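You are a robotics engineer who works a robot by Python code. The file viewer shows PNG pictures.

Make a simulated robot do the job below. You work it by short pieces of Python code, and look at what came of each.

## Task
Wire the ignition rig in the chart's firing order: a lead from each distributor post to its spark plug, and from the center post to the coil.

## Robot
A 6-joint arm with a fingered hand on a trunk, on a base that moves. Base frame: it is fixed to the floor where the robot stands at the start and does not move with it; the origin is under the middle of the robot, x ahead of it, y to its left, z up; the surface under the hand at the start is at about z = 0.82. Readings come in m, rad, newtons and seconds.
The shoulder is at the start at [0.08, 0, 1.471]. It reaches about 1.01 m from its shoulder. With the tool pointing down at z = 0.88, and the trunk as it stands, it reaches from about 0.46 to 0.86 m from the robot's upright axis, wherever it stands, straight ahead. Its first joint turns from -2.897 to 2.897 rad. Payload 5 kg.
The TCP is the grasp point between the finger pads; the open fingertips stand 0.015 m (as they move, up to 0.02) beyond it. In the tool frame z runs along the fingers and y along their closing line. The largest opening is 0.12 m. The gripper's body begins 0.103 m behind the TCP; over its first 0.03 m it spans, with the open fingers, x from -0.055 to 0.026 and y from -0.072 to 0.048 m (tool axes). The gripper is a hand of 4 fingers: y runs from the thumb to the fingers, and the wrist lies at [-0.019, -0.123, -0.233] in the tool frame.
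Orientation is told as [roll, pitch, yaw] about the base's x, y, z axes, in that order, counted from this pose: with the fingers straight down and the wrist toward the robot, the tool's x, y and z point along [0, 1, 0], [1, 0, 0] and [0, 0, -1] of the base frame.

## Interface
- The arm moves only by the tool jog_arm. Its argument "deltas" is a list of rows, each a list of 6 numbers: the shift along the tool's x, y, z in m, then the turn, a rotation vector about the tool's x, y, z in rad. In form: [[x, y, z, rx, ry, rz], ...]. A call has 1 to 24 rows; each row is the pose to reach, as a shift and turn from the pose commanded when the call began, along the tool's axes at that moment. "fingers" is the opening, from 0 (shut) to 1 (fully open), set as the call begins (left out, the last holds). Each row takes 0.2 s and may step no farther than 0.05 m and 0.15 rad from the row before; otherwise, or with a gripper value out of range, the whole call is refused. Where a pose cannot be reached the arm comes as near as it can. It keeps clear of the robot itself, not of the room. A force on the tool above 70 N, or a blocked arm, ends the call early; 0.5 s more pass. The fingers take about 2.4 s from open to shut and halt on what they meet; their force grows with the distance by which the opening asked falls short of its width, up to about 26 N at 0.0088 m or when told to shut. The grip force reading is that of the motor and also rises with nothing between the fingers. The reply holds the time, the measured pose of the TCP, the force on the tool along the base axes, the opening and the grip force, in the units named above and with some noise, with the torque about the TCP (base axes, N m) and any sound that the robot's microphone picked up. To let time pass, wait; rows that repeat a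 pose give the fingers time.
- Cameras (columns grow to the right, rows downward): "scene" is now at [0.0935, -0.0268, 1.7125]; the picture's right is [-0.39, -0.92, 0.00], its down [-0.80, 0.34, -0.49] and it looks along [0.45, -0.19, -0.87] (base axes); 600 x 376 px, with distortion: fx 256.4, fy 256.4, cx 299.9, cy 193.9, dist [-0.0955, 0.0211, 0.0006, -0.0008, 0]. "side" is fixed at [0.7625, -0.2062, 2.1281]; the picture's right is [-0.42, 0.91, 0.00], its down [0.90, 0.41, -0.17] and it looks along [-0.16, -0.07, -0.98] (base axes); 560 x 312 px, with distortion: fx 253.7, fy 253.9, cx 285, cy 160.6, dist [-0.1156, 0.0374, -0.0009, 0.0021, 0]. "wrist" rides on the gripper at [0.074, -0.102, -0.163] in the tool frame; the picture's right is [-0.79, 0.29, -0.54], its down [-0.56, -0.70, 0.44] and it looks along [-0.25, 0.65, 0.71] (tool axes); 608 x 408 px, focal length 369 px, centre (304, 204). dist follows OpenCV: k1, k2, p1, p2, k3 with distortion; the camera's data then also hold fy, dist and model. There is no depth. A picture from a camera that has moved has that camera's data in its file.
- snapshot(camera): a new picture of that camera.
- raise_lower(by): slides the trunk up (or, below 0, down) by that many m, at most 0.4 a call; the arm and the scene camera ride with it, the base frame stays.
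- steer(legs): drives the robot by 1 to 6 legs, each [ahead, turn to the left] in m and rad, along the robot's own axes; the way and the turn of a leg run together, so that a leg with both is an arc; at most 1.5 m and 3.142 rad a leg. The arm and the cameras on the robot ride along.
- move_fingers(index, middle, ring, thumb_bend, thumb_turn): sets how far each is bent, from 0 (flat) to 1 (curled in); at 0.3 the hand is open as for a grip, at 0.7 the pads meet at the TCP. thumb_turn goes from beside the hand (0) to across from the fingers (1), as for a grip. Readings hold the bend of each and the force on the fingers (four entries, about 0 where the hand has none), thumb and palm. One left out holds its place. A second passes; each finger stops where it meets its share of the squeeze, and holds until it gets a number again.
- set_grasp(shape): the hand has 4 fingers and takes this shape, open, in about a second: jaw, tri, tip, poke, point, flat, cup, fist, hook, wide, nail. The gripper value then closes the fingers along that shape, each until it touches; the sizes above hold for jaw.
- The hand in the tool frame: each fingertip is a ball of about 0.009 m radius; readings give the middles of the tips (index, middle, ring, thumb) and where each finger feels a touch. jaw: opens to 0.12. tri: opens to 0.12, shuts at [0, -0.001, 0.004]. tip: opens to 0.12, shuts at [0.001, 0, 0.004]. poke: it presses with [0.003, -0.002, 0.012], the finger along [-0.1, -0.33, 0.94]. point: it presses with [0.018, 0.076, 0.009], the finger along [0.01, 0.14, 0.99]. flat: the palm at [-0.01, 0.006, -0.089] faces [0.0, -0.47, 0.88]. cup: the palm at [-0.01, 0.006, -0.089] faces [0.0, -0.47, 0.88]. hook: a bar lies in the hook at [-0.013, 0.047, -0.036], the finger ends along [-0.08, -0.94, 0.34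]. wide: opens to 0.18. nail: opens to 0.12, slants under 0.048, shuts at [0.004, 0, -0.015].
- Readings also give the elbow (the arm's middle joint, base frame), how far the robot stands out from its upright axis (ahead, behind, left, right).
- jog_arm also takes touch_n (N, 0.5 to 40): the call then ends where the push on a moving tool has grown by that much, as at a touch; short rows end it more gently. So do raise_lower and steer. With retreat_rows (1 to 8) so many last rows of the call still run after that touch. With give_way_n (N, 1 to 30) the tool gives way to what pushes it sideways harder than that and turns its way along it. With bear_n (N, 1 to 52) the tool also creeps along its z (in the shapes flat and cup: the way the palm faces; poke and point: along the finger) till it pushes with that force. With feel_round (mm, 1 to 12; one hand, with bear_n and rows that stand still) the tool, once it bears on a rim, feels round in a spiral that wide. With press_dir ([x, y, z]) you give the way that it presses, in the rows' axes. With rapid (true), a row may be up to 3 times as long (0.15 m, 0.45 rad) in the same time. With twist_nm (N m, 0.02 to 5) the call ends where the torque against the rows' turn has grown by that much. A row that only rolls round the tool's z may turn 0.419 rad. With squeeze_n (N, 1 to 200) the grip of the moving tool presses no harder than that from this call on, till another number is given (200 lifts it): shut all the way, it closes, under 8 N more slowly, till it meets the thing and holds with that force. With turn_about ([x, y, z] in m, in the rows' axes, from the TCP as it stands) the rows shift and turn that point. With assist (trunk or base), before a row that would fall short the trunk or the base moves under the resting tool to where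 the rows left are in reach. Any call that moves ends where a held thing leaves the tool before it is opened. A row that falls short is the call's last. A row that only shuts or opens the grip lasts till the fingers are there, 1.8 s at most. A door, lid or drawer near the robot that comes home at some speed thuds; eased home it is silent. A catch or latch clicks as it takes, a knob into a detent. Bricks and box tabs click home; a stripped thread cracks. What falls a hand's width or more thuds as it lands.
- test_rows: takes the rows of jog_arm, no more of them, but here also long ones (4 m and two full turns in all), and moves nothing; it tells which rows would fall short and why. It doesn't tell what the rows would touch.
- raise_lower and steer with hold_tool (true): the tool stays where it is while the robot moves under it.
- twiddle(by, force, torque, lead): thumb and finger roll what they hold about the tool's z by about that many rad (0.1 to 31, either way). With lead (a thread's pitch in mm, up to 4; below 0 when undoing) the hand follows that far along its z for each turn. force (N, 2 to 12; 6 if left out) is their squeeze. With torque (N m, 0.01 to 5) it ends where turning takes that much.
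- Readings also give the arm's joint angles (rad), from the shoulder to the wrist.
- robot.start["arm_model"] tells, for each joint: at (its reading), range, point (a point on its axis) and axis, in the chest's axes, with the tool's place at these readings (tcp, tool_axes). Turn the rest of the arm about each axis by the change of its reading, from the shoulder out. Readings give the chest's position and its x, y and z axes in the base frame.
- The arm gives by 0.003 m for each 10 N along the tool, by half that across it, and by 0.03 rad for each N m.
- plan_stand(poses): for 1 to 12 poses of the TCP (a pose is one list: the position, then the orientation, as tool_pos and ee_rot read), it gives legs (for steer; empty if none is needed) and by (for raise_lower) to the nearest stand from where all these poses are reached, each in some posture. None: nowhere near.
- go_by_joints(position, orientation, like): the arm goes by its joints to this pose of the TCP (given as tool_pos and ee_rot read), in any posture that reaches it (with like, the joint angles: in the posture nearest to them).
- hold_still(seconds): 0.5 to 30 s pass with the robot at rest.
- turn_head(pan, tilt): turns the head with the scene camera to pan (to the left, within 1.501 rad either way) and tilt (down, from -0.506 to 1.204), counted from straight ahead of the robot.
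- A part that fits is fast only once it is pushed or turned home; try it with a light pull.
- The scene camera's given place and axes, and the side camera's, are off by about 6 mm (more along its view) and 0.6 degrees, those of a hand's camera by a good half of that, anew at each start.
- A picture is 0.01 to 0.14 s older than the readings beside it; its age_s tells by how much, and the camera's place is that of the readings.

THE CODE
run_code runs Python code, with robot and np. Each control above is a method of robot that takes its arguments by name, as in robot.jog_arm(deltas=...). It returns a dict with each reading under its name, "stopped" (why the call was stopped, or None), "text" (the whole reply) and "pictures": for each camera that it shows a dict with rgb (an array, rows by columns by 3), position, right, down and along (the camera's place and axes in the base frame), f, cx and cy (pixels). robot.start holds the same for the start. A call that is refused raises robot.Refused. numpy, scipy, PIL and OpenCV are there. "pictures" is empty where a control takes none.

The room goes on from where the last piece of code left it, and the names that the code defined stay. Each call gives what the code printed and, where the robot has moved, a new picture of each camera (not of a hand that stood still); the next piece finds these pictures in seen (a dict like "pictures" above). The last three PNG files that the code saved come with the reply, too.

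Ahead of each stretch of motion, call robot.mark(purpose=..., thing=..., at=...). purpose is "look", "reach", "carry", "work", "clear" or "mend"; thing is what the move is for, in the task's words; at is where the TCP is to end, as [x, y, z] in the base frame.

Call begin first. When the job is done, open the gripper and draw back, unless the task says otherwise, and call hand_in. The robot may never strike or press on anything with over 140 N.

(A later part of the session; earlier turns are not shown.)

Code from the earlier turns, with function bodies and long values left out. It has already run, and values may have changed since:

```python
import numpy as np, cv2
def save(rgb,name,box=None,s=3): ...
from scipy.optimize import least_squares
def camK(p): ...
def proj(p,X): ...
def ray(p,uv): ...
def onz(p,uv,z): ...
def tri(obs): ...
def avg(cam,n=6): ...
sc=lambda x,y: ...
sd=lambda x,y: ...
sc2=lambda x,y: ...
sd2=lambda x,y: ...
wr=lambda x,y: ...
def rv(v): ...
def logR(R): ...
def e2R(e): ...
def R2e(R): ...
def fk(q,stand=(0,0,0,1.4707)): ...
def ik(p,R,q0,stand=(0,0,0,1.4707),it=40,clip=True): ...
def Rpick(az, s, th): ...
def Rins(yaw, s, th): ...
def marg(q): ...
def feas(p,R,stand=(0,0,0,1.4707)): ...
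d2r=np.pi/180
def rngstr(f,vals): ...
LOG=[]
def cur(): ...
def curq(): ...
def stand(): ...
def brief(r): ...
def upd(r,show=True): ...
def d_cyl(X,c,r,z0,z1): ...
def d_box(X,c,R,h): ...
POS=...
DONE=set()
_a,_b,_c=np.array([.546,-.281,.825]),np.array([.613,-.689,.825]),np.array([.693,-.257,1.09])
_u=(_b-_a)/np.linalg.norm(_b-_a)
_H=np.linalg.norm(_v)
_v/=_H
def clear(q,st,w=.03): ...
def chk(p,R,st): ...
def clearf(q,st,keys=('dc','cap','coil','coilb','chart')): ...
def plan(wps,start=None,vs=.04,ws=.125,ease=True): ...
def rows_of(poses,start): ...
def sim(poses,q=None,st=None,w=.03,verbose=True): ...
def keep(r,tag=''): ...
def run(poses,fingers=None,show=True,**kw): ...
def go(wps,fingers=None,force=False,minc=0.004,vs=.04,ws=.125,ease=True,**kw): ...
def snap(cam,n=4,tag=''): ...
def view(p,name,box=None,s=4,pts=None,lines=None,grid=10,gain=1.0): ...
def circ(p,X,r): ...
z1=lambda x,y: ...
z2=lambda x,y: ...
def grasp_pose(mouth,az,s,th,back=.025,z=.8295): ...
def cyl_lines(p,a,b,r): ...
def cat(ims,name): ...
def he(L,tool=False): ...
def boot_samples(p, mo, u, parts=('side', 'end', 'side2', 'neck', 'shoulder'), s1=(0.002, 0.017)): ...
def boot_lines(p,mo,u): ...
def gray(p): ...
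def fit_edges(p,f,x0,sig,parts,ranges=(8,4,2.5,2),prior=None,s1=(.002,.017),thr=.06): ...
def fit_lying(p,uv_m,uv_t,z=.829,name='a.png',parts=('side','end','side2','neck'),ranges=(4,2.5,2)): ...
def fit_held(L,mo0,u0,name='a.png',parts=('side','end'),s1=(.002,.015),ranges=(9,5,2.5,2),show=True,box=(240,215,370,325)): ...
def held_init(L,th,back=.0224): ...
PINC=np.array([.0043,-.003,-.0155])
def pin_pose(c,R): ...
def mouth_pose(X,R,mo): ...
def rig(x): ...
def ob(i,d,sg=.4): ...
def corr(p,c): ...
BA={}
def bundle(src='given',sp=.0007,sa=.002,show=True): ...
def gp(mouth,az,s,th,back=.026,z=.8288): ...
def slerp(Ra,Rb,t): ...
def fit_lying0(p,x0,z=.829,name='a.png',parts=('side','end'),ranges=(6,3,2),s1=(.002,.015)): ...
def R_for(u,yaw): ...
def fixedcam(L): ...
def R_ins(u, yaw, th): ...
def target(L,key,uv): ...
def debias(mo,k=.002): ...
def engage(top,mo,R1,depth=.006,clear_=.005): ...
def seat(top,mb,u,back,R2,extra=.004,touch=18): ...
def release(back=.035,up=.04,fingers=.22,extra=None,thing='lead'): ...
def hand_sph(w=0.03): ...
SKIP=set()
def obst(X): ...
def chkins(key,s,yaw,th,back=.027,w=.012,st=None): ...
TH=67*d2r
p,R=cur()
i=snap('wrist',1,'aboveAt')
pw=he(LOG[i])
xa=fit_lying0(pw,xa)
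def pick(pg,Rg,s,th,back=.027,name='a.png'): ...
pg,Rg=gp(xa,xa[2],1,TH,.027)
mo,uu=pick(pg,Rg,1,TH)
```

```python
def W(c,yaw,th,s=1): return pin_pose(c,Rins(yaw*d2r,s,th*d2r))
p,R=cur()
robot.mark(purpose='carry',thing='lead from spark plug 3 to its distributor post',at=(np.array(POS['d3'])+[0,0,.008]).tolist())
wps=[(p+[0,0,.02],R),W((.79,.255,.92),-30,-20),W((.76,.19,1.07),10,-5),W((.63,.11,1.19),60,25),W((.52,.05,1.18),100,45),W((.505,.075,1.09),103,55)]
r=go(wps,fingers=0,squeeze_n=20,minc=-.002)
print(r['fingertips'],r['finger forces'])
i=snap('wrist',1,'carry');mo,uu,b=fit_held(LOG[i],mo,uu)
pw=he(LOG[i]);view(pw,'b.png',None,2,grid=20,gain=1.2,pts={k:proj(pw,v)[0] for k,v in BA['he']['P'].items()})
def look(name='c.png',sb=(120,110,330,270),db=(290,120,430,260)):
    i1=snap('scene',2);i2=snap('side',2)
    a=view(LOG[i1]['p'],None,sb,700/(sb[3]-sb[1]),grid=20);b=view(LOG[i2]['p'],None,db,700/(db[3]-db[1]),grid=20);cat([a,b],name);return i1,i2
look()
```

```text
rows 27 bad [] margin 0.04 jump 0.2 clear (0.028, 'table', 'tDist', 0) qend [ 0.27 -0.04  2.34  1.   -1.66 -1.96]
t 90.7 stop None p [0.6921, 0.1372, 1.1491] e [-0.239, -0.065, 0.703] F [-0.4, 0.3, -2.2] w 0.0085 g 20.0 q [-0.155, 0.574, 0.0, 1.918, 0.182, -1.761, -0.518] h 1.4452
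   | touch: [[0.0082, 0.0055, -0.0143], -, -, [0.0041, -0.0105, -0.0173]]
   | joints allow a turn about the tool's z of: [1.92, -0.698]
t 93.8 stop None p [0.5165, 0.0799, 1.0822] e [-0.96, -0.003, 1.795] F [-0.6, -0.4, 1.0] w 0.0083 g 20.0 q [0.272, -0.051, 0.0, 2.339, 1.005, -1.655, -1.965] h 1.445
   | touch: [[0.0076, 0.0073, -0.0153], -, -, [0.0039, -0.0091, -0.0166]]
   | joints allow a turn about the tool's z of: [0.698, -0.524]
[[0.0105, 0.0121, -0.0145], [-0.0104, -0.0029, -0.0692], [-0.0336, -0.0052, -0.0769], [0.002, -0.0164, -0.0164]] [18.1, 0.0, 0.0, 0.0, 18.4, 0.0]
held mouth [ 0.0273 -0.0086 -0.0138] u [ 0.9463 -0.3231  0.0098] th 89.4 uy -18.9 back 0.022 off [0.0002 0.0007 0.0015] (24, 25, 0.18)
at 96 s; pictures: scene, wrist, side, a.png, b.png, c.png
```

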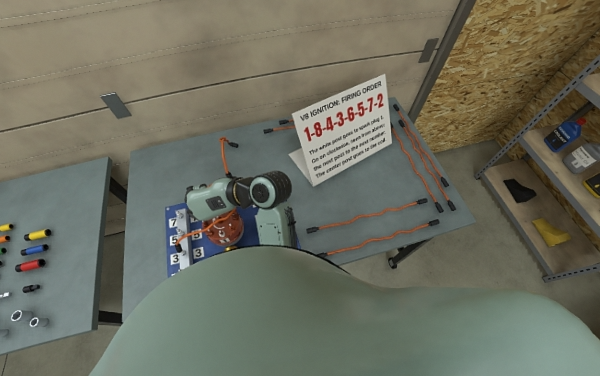

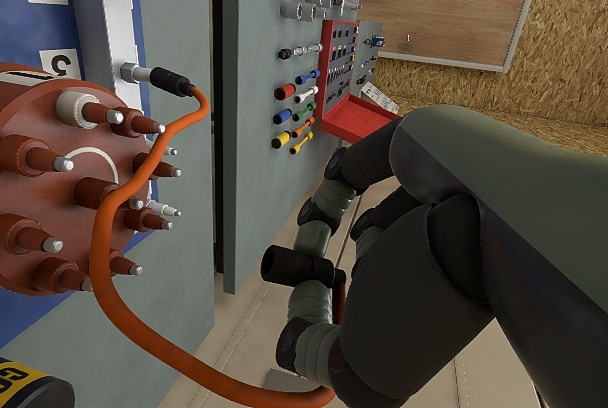

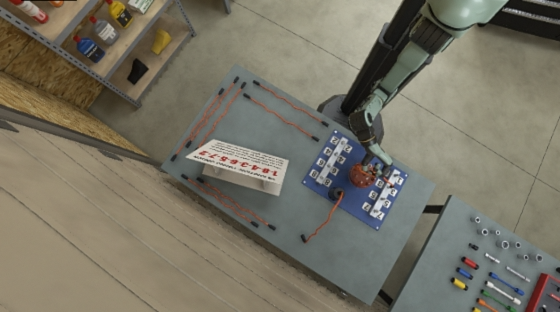

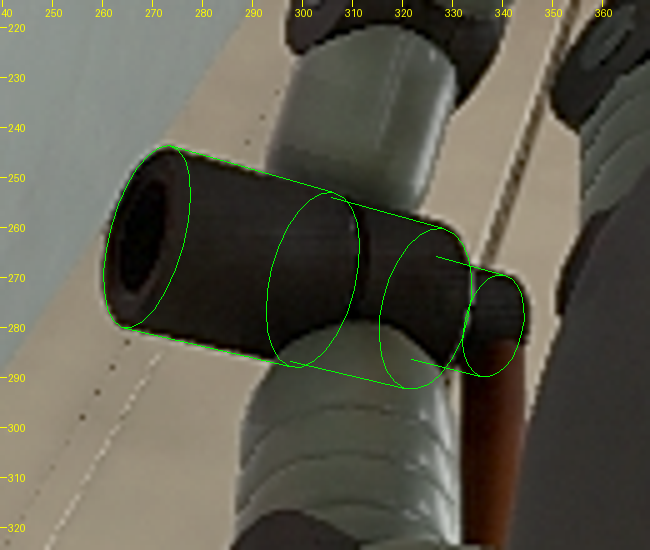

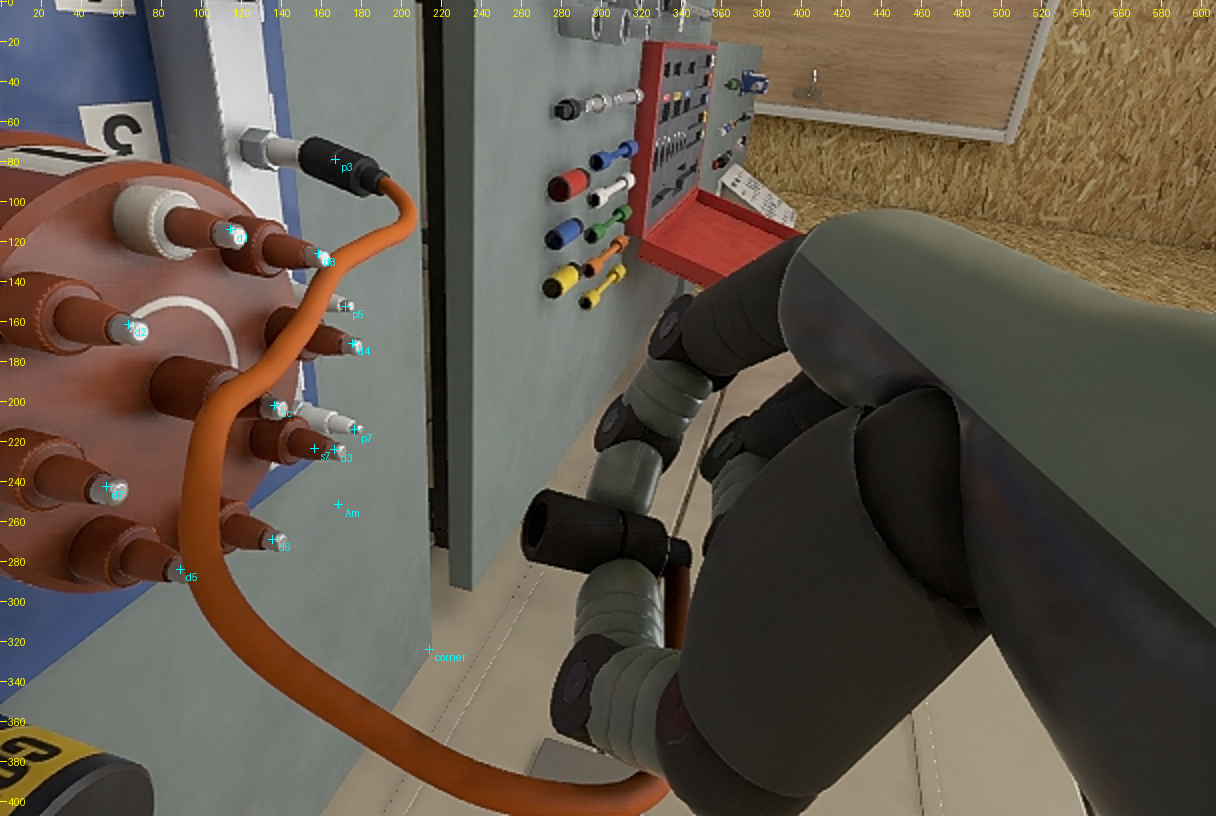

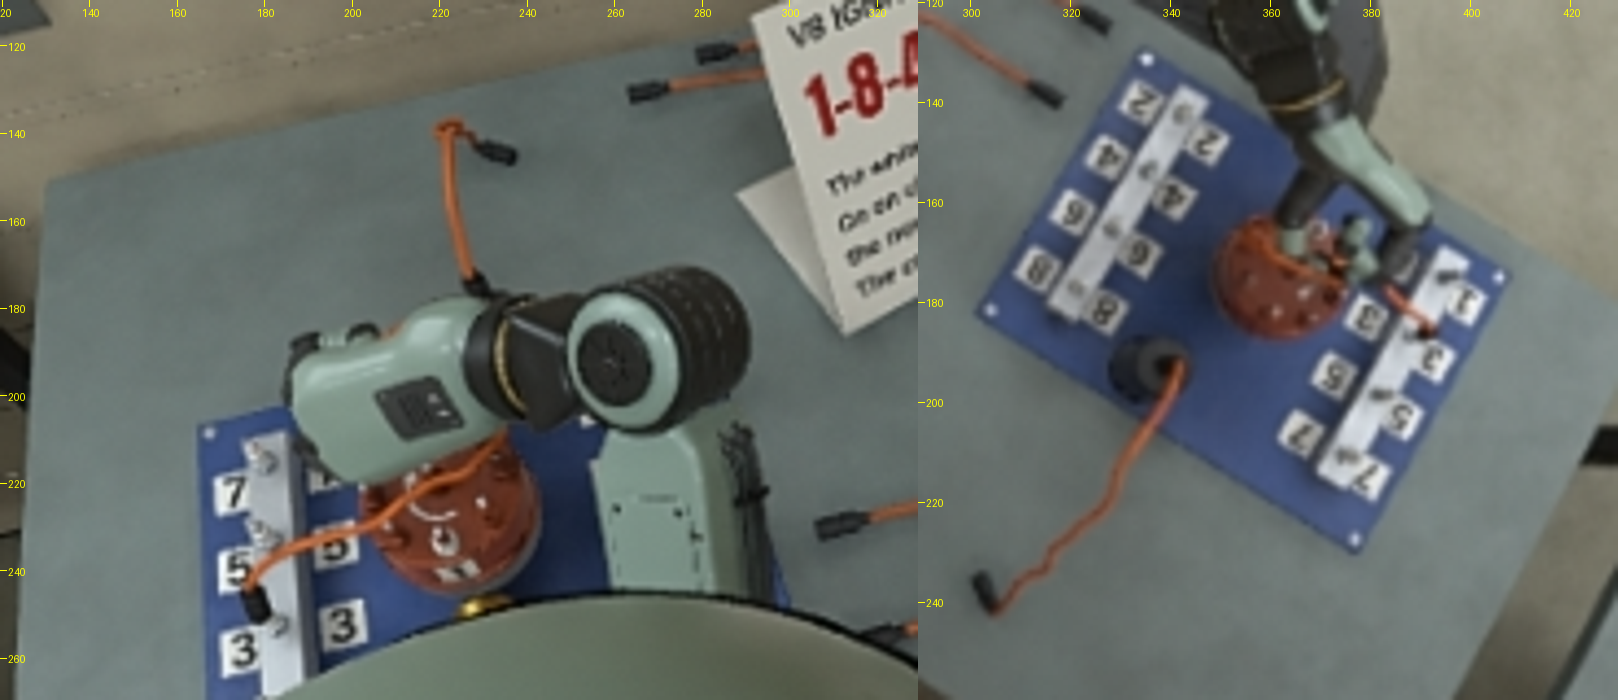

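```python
robot.mark(purpose='mend',thing='lead from spark plug 3 (loop in the cord)',at=[.45,-.09,1.06])
r=go([W((.48,.02,1.16),105,52),W((.445,-.065,1.135),108,55),W((.45,-.09,1.06),108,62)],fingers=0,squeeze_n=14,vs=.03)
print(r['fingertips'],r['finger forces'])
i=snap('wrist',1,'carry');mo,uu,b=fit_held(LOG[i],mo,uu)
look()
```

```text
rows 11 bad [5, 6, 7, 8, 9] margin 0.0 jump 0.15 clear (0.112, 'd7', 'iDIP', 10) qend [ 0.83  0.01  2.12  1.37 -2.   -2.38]
Traceback (most recent call last):
  File "code50", line 3, in <module>
    r=go([W((.48,.02,1.16),105,52),W((.445,-.065,1.135),108,55),W((.45,-.09,1.06),108,62)],fingers=0,squeeze_n=14,vs=.03)
  File "code8", line 50, in go
    raise RuntimeError('not run')
RuntimeError: not run
at 96 s; pictures: none, as the robot has not moved
```

```python
r=go([W((.485,.02,1.155),98,58),W((.46,-.065,1.135),93,66),W((.46,-.09,1.06),95,68)],fingers=0,squeeze_n=14,vs=.03)
print(r['fingertips'],r['finger forces'])
i=snap('wrist',1,'carry');mo,uu,b=fit_held(LOG[i],mo,uu)
look()
```

```text
rows 10 bad [] margin 0.08 jump 0.13 clear (0.101, 'd7', 'iDIP', 9) qend [ 0.85 -0.13  2.2   1.32 -1.75 -2.44]
t 100.5 stop None p [0.4758, -0.0856, 1.0572] e [-1.191, -0.001, 1.655] F [-0.6, -0.2, 0.9] w 0.0071 g 14.0 q [0.85, -0.14, 0.0, 2.197, 1.326, -1.747, -2.447] h 1.445
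   | touch: [[0.0039, 0.0068, -0.0146], -, -, [0.0031, -0.0085, -0.0165]]
   | joints allow a turn about the tool's z of: [1.047, -0.873]
[[0.0053, 0.0132, -0.0132], [-0.0104, -0.0029, -0.0692], [-0.0336, -0.0052, -0.0769], [0.002, -0.0164, -0.0164]] [15.8, 0.1, 0.0, 0.0, 15.8, 0.1]
held mouth [ 0.0269 -0.0028 -0.011 ] u [ 0.9915 -0.0765  0.1049] th 84.0 uy -4.4 back 0.0236 off [-0.0001  0.0006  0.0013] (25, 25, 0.2)
at 101 s; pictures: scene, wrist, side, a.png, c.png
```

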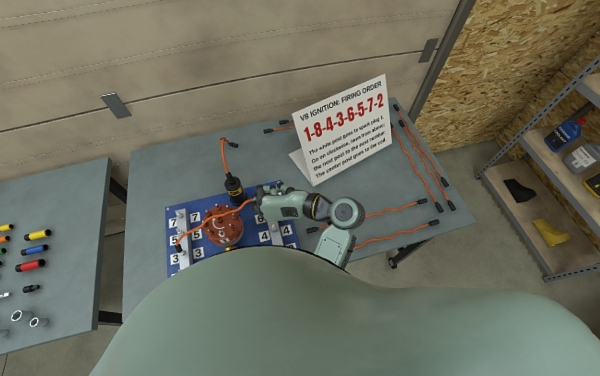

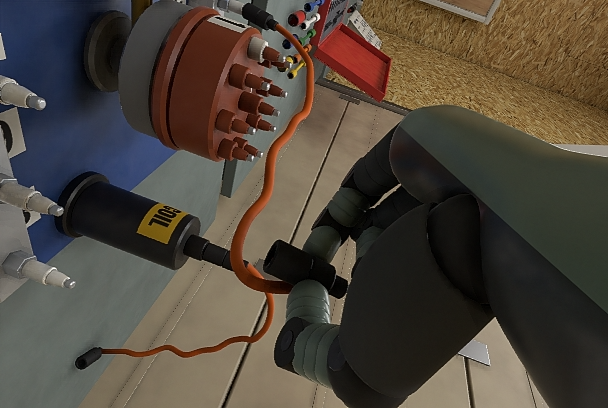

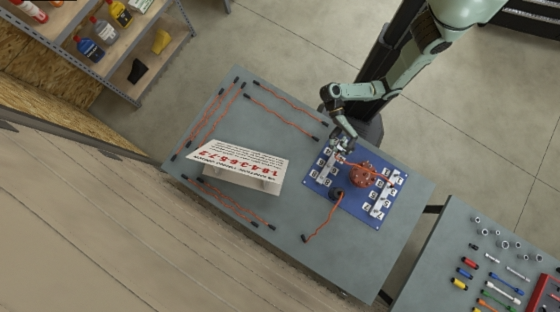

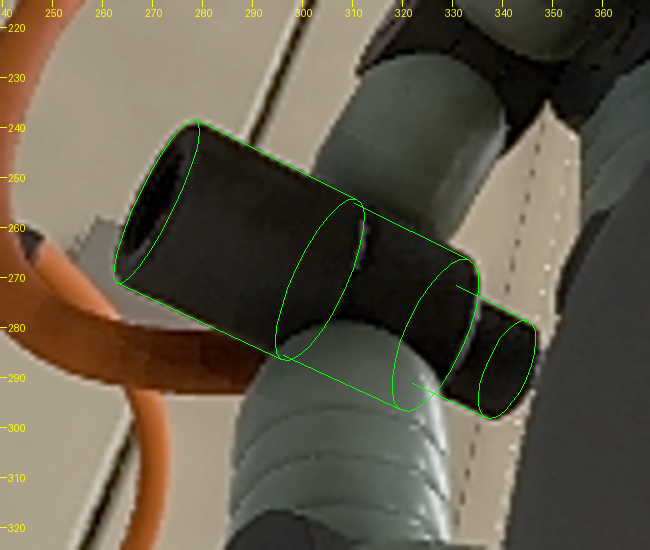

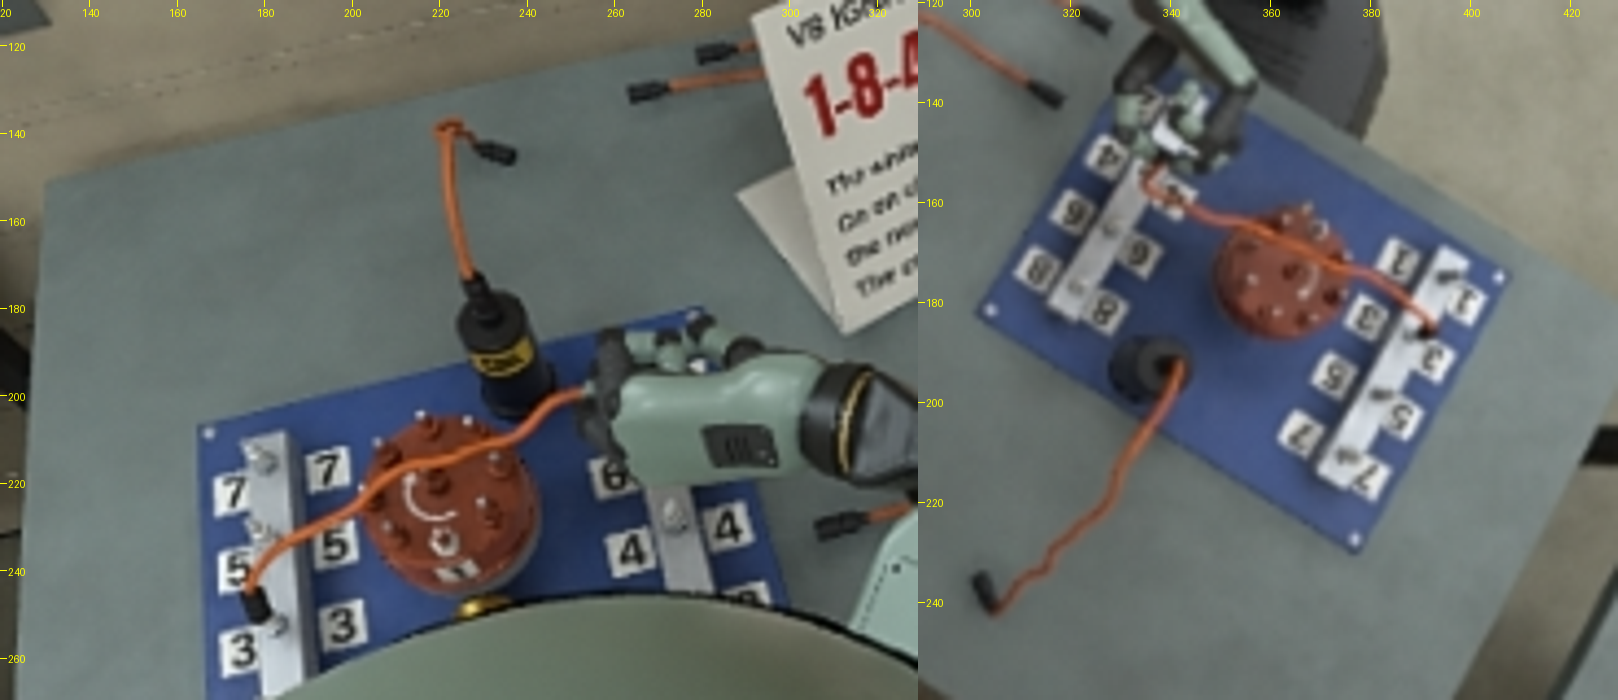

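```python
iM=len(LOG)-3
robot.mark(purpose='carry',thing='lead from spark plug 3 to its distributor post',at=(np.array(POS['d3'])+[0,0,.008]).tolist())
r=go([W((.50,0,1.165),92,64),W((.60,.09,1.19),88,60),W((.675,.145,1.13),85,56),W((.65,.155,1.06),85,56),W((.56,.125,1.05),88,58)],vs=.04)
print(r['fingertips'],r['finger forces'])
i=snap('wrist',1,'carry');mo,uu,b=fit_held(LOG[i],mo,uu)
look()
```

```text
rows 16 bad [] margin 0.07 jump 0.16 clear (0.063, 'd6', 'tIP', 15) qend [-0.04 -0.1   2.24  0.64 -1.18 -1.8 ]
t 104.2 stop None p [0.5757, 0.1291, 1.0457] e [-1.011, 0.001, 1.543] F [0.0, 1.0, -0.1] w 0.0071 g 14.3 q [-0.038, -0.101, 0.0, 2.238, 0.642, -1.183, -1.803] h 1.4449
   | touch: [[0.0047, 0.0067, -0.0137], -, -, [0.0028, -0.0091, -0.0166]]
   | joints allow a turn about the tool's z of: [0.698, -1.396]
[[0.0053, 0.0132, -0.0132], [-0.0104, -0.0029, -0.0692], [-0.0336, -0.0052, -0.0769], [0.002, -0.0164, -0.0164]] [15.6, 0.0, 0.0, 0.0, 15.7, 0.1]
held mouth [ 0.0265 -0.0037 -0.0103] u [ 0.9875 -0.1123  0.1107] th 83.6 uy -6.4 back 0.0232 off [-0.0002  0.0005  0.0019] (25, 25, 0.16)
at 104 s; pictures: scene, wrist, side, a.png, c.png
```

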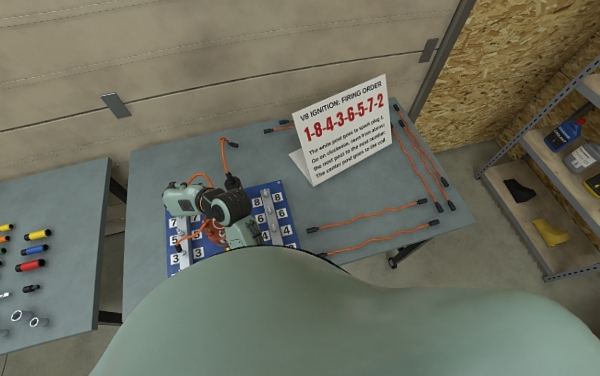

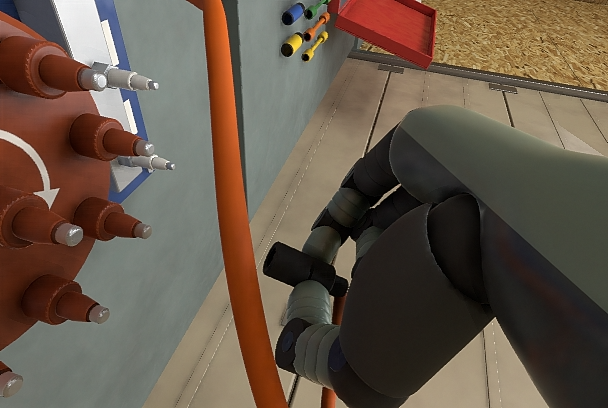

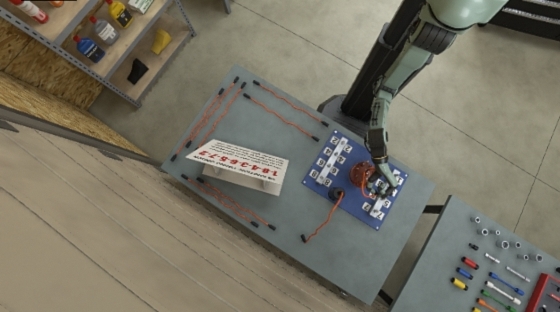

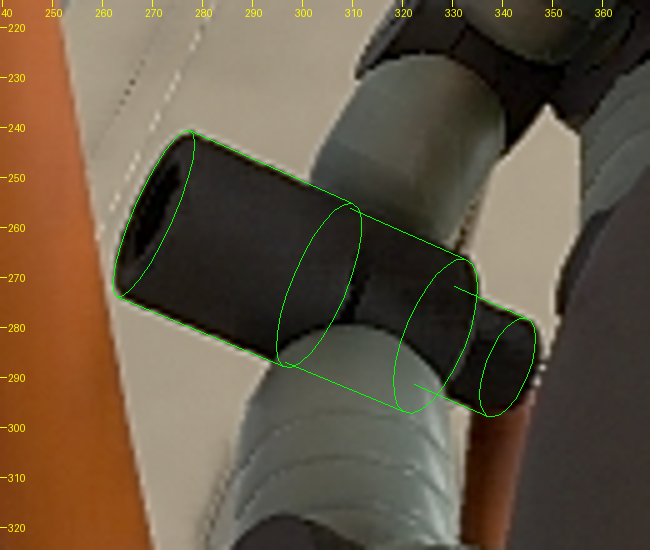

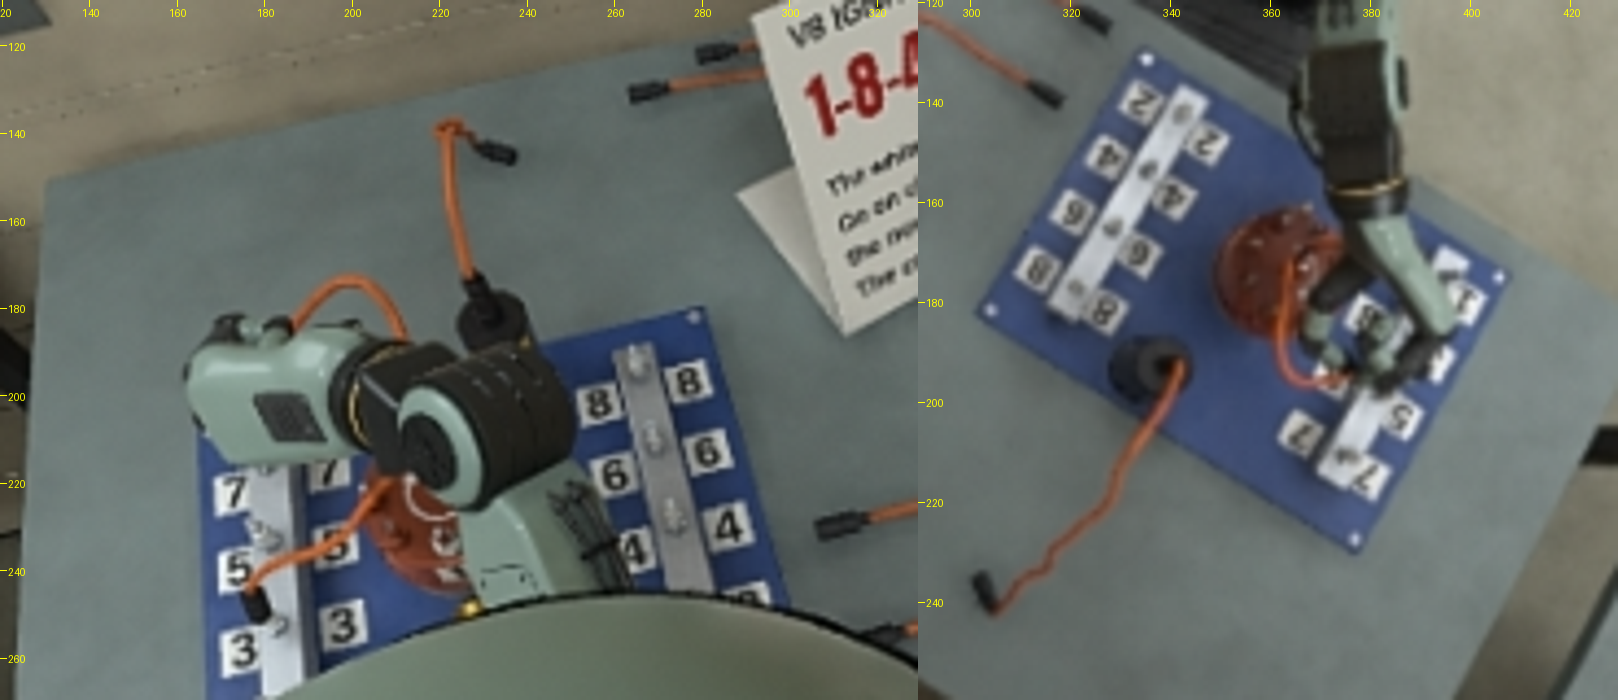

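```python
tg=np.array(POS['d3']);R1=R_ins(uu,82*d2r,62*d2r);mb=debias(mo)
r=go([mouth_pose(tg+[.012,.006,.026],R1,mb),mouth_pose(tg+[0,0,.010],R1,mb)],vs=.015,touch_n=6)
i=snap('wrist',1,'aboveD3');mo,uu,b=fit_held(LOG[i],mo,uu);iC=i
pw=he(LOG[i]);view(pw,'b.png',(0,0,420,408),2.8,grid=20,gain=1.2,pts={k:proj(pw,v)[0] for k,v in BA['he']['P'].items()})
look()
```

```text
rows 5 bad [] margin 0.32 jump 0.11 clear (0.022, 'd6', 'tDist', 4) qend [ 0.02 -0.3   2.22  0.79 -0.9  -1.94]
t 107.0 stop None p [0.5442, 0.1029, 1.0132] e [-1.084, -0.11, 1.423] F [-0.2, -0.1, -0.1] w 0.0071 g 13.9 q [0.01, -0.304, 0.0, 2.225, 0.768, -0.885, -1.93] h 1.4449
   | touch: [[0.0043, 0.0058, -0.0141], -, -, [0.0029, -0.0094, -0.0155]]
   | joints allow a turn about the tool's z of: [0.0, -1.92]
held mouth [ 0.0264 -0.0037 -0.0105] u [ 0.9881 -0.1128  0.1046] th 84.0 uy -6.5 back 0.0232 off [-0.0001  0.0005  0.0019] (25, 25, 0.14)
at 107 s; pictures: scene, wrist, side, a.png, b.png, c.png
```

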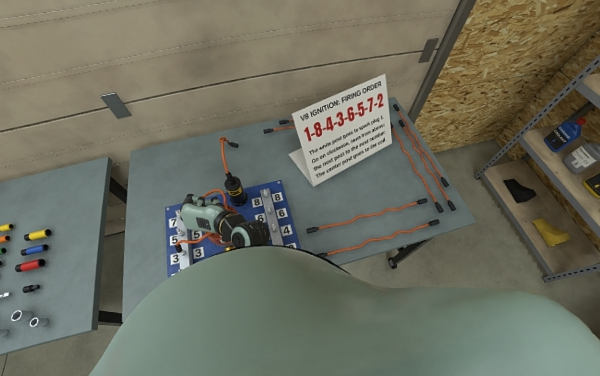

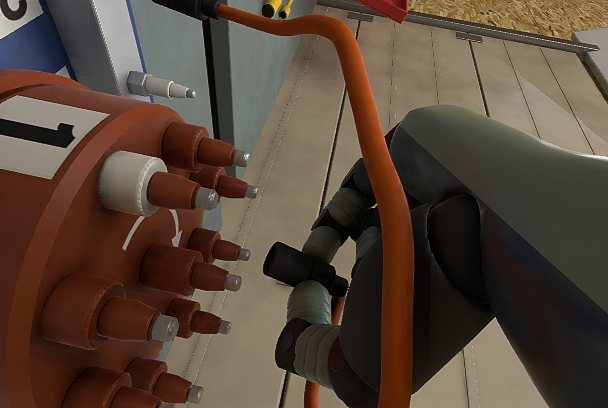

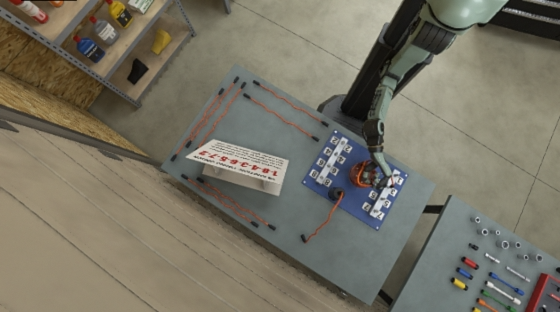

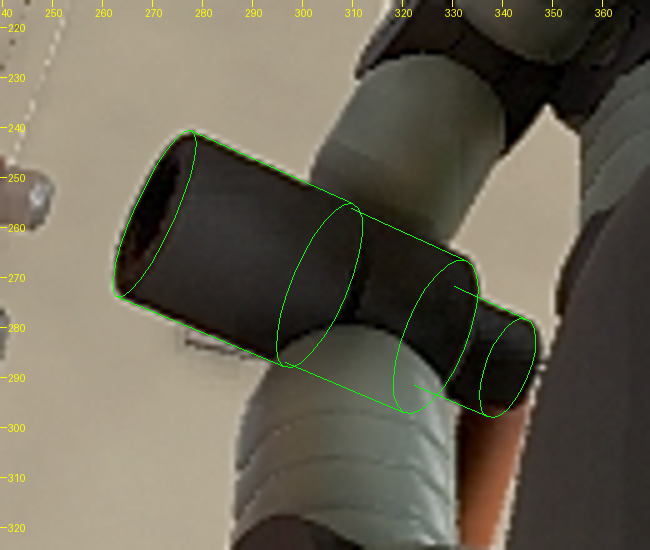

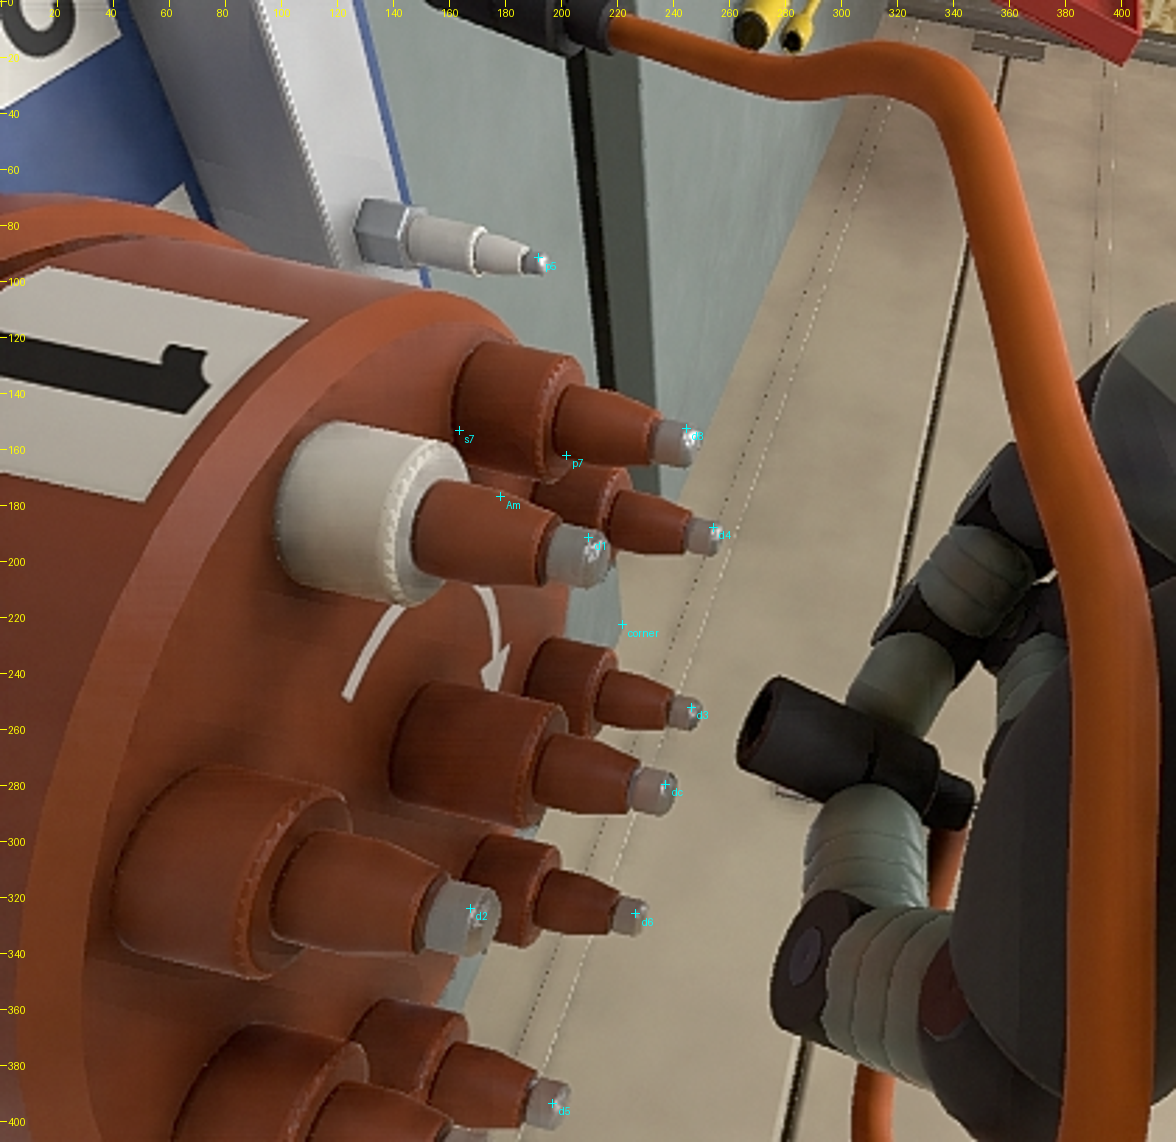

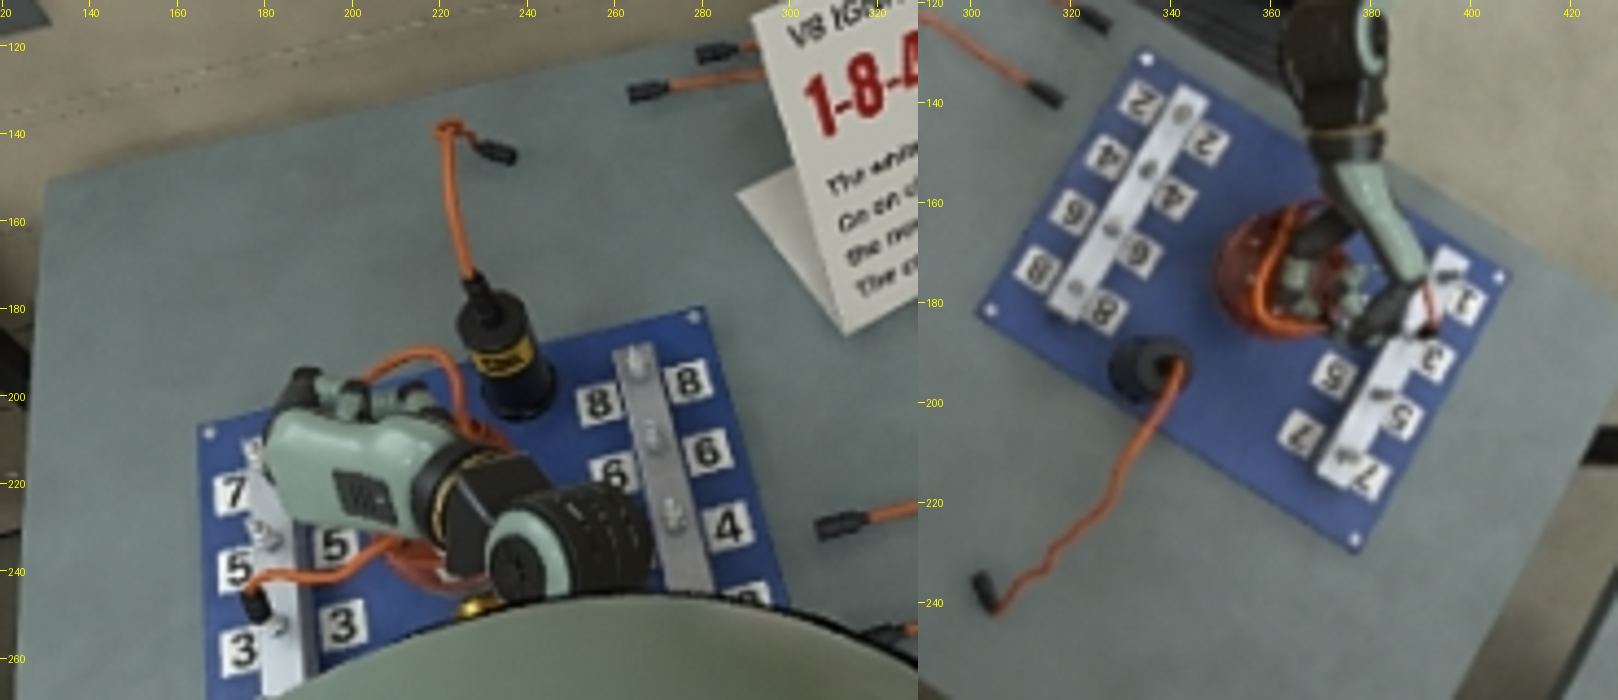

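```python
def target2(i,key,obs,add=True):
    L=LOG[i];pw=he(L);P=BA['he']['P'];ks=list(obs);X=np.array([P[k] for k in ks]);U=np.array([obs[k] for k in ks],float)
    sg=np.array([.002]*3+[.005]*3)
    s=least_squares(lambda c:np.r_[((proj(corr(pw,c),X)-U)/.5).ravel(),c/sg],np.zeros(6),x_scale=sg,loss='soft_l1',f_scale=2)
    c=corr(pw,s.x);K,d,Rc,C=camK(c);K,d,R0,C0=camK(pw);Y=C0+R0.T@Rc@(P[key]-C)
    if key in obs:
        C_,v=ray(pw,obs[key]);Y=C_+v*((Y-C_)@v)
    print('pnp res',np.abs(proj(c,X)-U).max().round(1),'shift',Y-P[key])
    if add:ob(i,obs,.5)
    return Y+[0,0,.0025]
top=target2(iC,'d3',{'d8':(241.3,157.3),'d4':(251.3,191),'d1':(206.3,197.7),'d3':(244.3,254.3),'dc':(233,282),'d2':(164.5,327.3),'d6':(224.6,326.8),'d5':(195,393.7),'p5':(190.8,93)})
mb=debias(mo,.0015);R1=R_ins(uu,82*d2r,62*d2r)
robot.mark(purpose='work',thing='lead from spark plug 3 onto its distributor post',at=(top+[0,0,.007]-R1@PINC).tolist())
SKIP.add('d3')
r=engage(top,mb,R1)
i=snap('wrist',1,'engage');m3,u3,b=fit_held(LOG[i],mo,uu,box=(225,205,355,315))
```

```text
pnp res 1.2 shift [ 0.0029 -0.0001 -0.0011]
rows 5 bad [] margin 0.36 jump 0.02 clear (0.005, 'd6', 'tDist', 4) qend [ 0.03 -0.3   2.17  0.82 -0.86 -1.99]
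t 108.0 stop None p [0.544, 0.1011, 1.0086] e [-1.083, -0.11, 1.432] F [0.5, -0.1, -0.4] w 0.0071 g 14.7 q [0.026, -0.302, 0.0, 2.203, 0.801, -0.887, -1.969] h 1.4449
   | touch: [[0.0041, 0.0073, -0.0146], -, -, [0.0026, -0.009, -0.0154]]
   | out of reach, approached as far as the arm can: row 4 (row 4: the arm would meet the robot's body; short by 0.005 m and 0.0 rad)
   | joints allow a turn about the tool's z of: [0.0, -1.92]
held mouth [ 0.0264 -0.0038 -0.0106] u [ 0.9883 -0.1172  0.0975] th 84.4 uy -6.7 back 0.0232 off [-0.0001  0.0005  0.0019] (25, 25, 0.15)
at 108 s; pictures: scene, wrist, side, a.png
```

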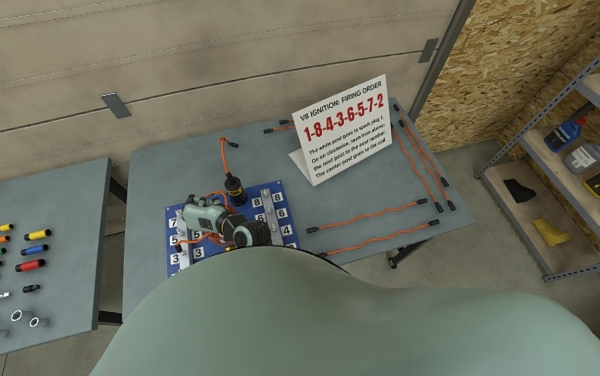

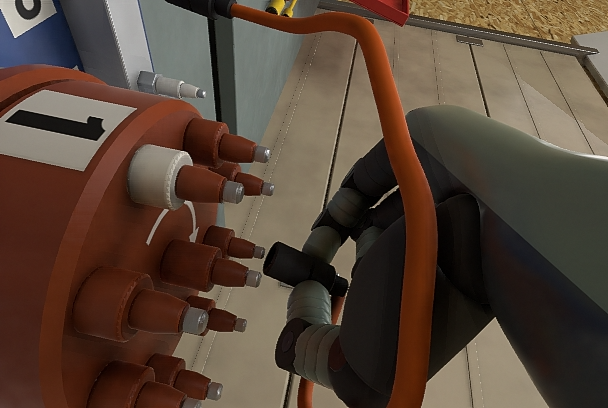

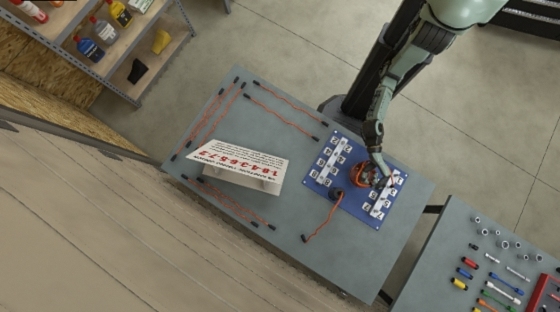

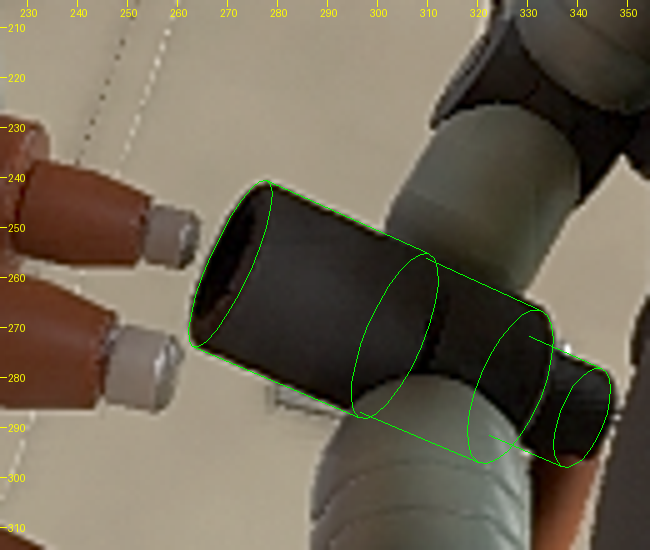

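```python
def test(poses):
    r=robot.test_rows(deltas=rows_of(poses,cur()));print(r['text']);return r
R1=R_ins(uu,98*d2r,62*d2r);R2=R_ins(uu,98*d2r,60*d2r);cp=mb-.0232*uu
test([mouth_pose(top+[0,0,.005],R1,mb),mouth_pose(top-[0,0,.006],R1,mb),mouth_pose(top+[0,0,.0232-.026],R2,cp)])
print(chk(*mouth_pose(top+[0,0,.0232-.017],R2,cp),stand()))
```

```text
every row is in reach
fingertips at the last pose, as now bent (base frame): [[0.52, 0.117, 0.98], [0.483, 0.091, 1.019], [0.487, 0.087, 1.042], [0.522, 0.088, 0.981]]
(array([ 0.19, -0.2 ,  2.09,  1.08, -1.24, -2.24]), np.float64(0.48), (-0.003, 'd6', 'tDist'))
at 108 s; pictures: scene, wrist, side
```

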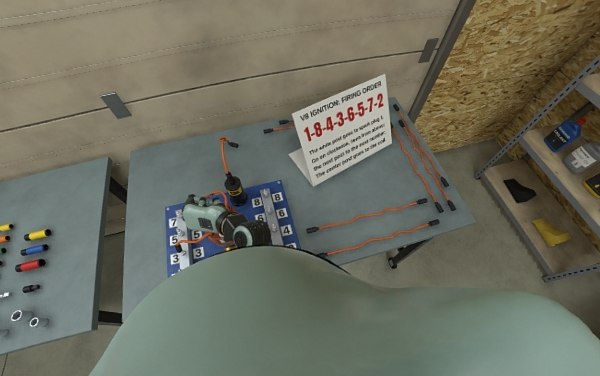

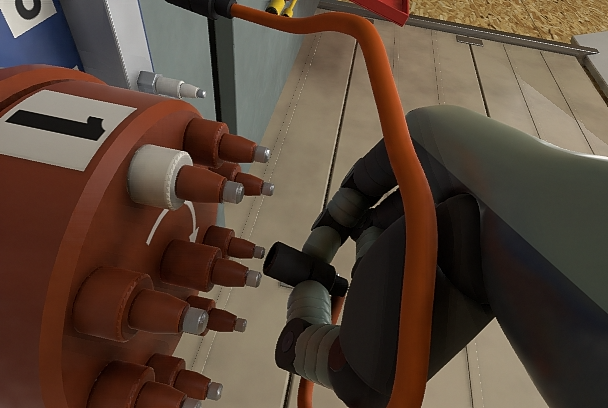

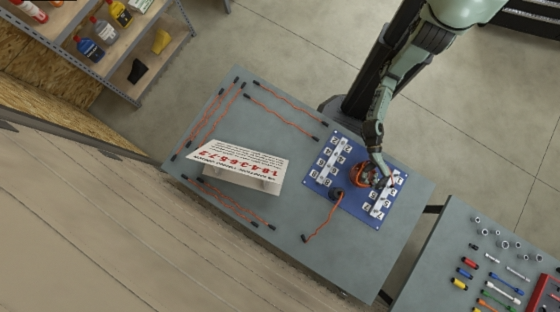

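```python
R1=Rins(91*d2r,1,61*d2r);R2=Rins(91*d2r,1,58*d2r)
t=test([mouth_pose(top+[0,0,.005],R1,mb),mouth_pose(top-[0,0,.006],R1,mb),mouth_pose(top+[0,0,.0232-.026],R2,cp)])
g=mouth_pose(top+[0,0,.0232-.017],R2,cp);q=feas(*g,stand());print(q,clear(q,stand(),.012))
if 'every row is in reach' in t['text']:
    r=engage(top,mb,R1)
    i=snap('wrist',1,'engage');m3,u3,b=fit_held(LOG[i],mo,uu,box=(225,205,355,315))
```

```text
every row is in reach
fingertips at the last pose, as now bent (base frame): [[0.521, 0.117, 0.978], [0.483, 0.101, 1.021], [0.488, 0.099, 1.044], [0.52, 0.088, 0.983]]
[ 0.0803 -0.2388  2.1762  0.8238 -1.1344 -2.0684] (0.004, 'd6', 'tDist')
rows 7 bad [] margin 0.36 jump 0.06 clear (0.008, 'd6', 'tDist', 6) qend [ 0.07 -0.23  2.17  0.84 -1.09 -2.1 ]
t 109.9 stop None p [0.5442, 0.1083, 0.9946] e [-1.064, -0.001, 1.593] F [-0.5, 0.7, 1.0] w 0.0074 g 13.7 q [0.073, -0.236, 0.0, 2.168, 0.85, -1.094, -2.112] h 1.445
   | touch: [[0.0044, 0.0072, -0.0136], -, -, [0.0035, -0.0087, -0.0165]]
   | joints allow a turn about the tool's z of: [0.175, -1.745]
held mouth [ 0.0252 -0.0021 -0.0094] u [ 0.9823 -0.038   0.1833] th 79.4 uy -2.2 back 0.0222 off [-0.0002  0.0003  0.0013] (21, 25, 0.13)
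at 110 s; pictures: scene, wrist, side, a.png
```

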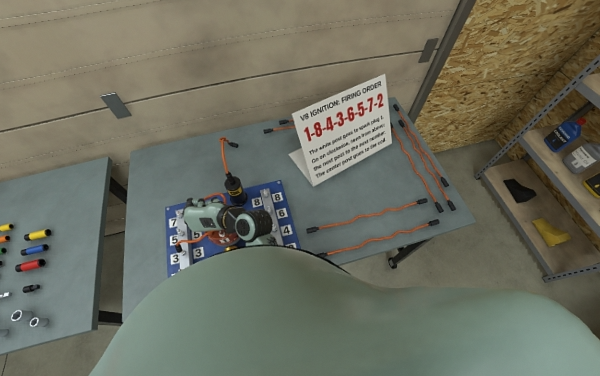

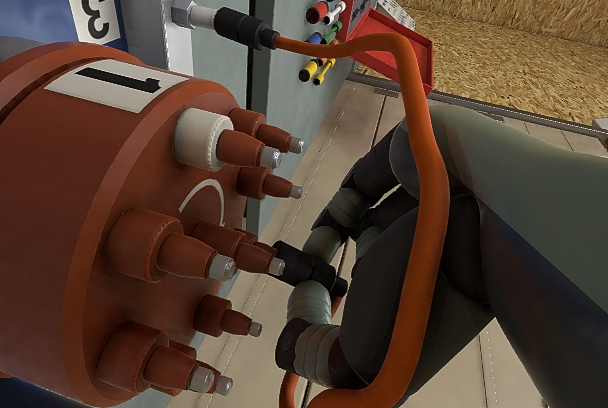

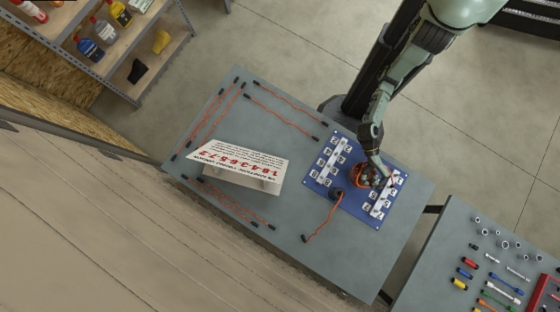

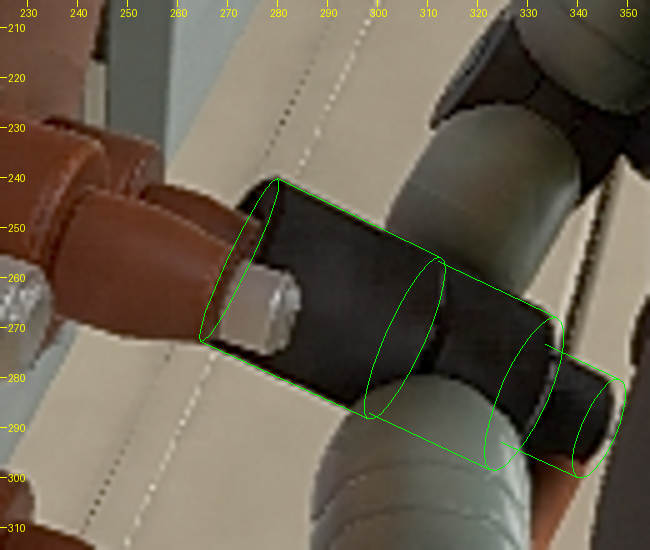

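```python
def seat(top,mb,u,back,R2,extra=.009,touch=22,**kw):
    p,R=cur();cp=mb-back*u;c0=p+R@cp
    c1=np.r_[top[:2],top[2]-.0105+back]
    if np.linalg.norm((c1-c0)[:2])>.003:
        poses=plan([mouth_pose(c0+(c1-c0)*[.6,.6,.3],slerp(R,R2,.5),cp),mouth_pose(c1,R2,cp)],vs=.0035,ws=.04,ease=False)
    else: poses=[mouth_pose((c0+c1)/2,slerp(R,R2,.5),cp),mouth_pose(c1,R2,cp)]
    poses+=[mouth_pose(c1-[0,0,z],R2,cp) for z in np.linspace(0,.0065+extra,6)[1:]]
    sim(poses,w=.012);return run(poses,touch_n=touch,**kw)
r=seat(top,mb,uu,.0232,R2,fingers=0,squeeze_n=20)
print(r['finger forces'])
i=snap('wrist',1,'seat');view(LOG[i]['p'],'a.png',(205,205,365,345),5,gain=1.4)
```

```text
rows 8 bad [] margin 0.37 jump 0.02 clear (0.0, 'd6', 'tDist', 6) qend [ 0.08 -0.24  2.15  0.83 -1.12 -2.09]
t 112.0 stop None p [0.5368, 0.1054, 0.9862] e [-1.021, -0.01, 1.581] F [1.5, 2.7, 17.3] w 0.0085 g 20.3 q [0.079, -0.244, 0.0, 2.164, 0.836, -1.108, -2.08] h 1.4455
   | touch: [[0.0053, 0.0075, -0.0137], -, -, [0.001, -0.0088, -0.0167]]
   | joints allow a turn about the tool's z of: [0.175, -1.745]
   | heard: snap
[23.6, 0.0, 0.0, 0.0, 20.8, 0.0]
at 112 s; pictures: scene, wrist, side, a.png
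```

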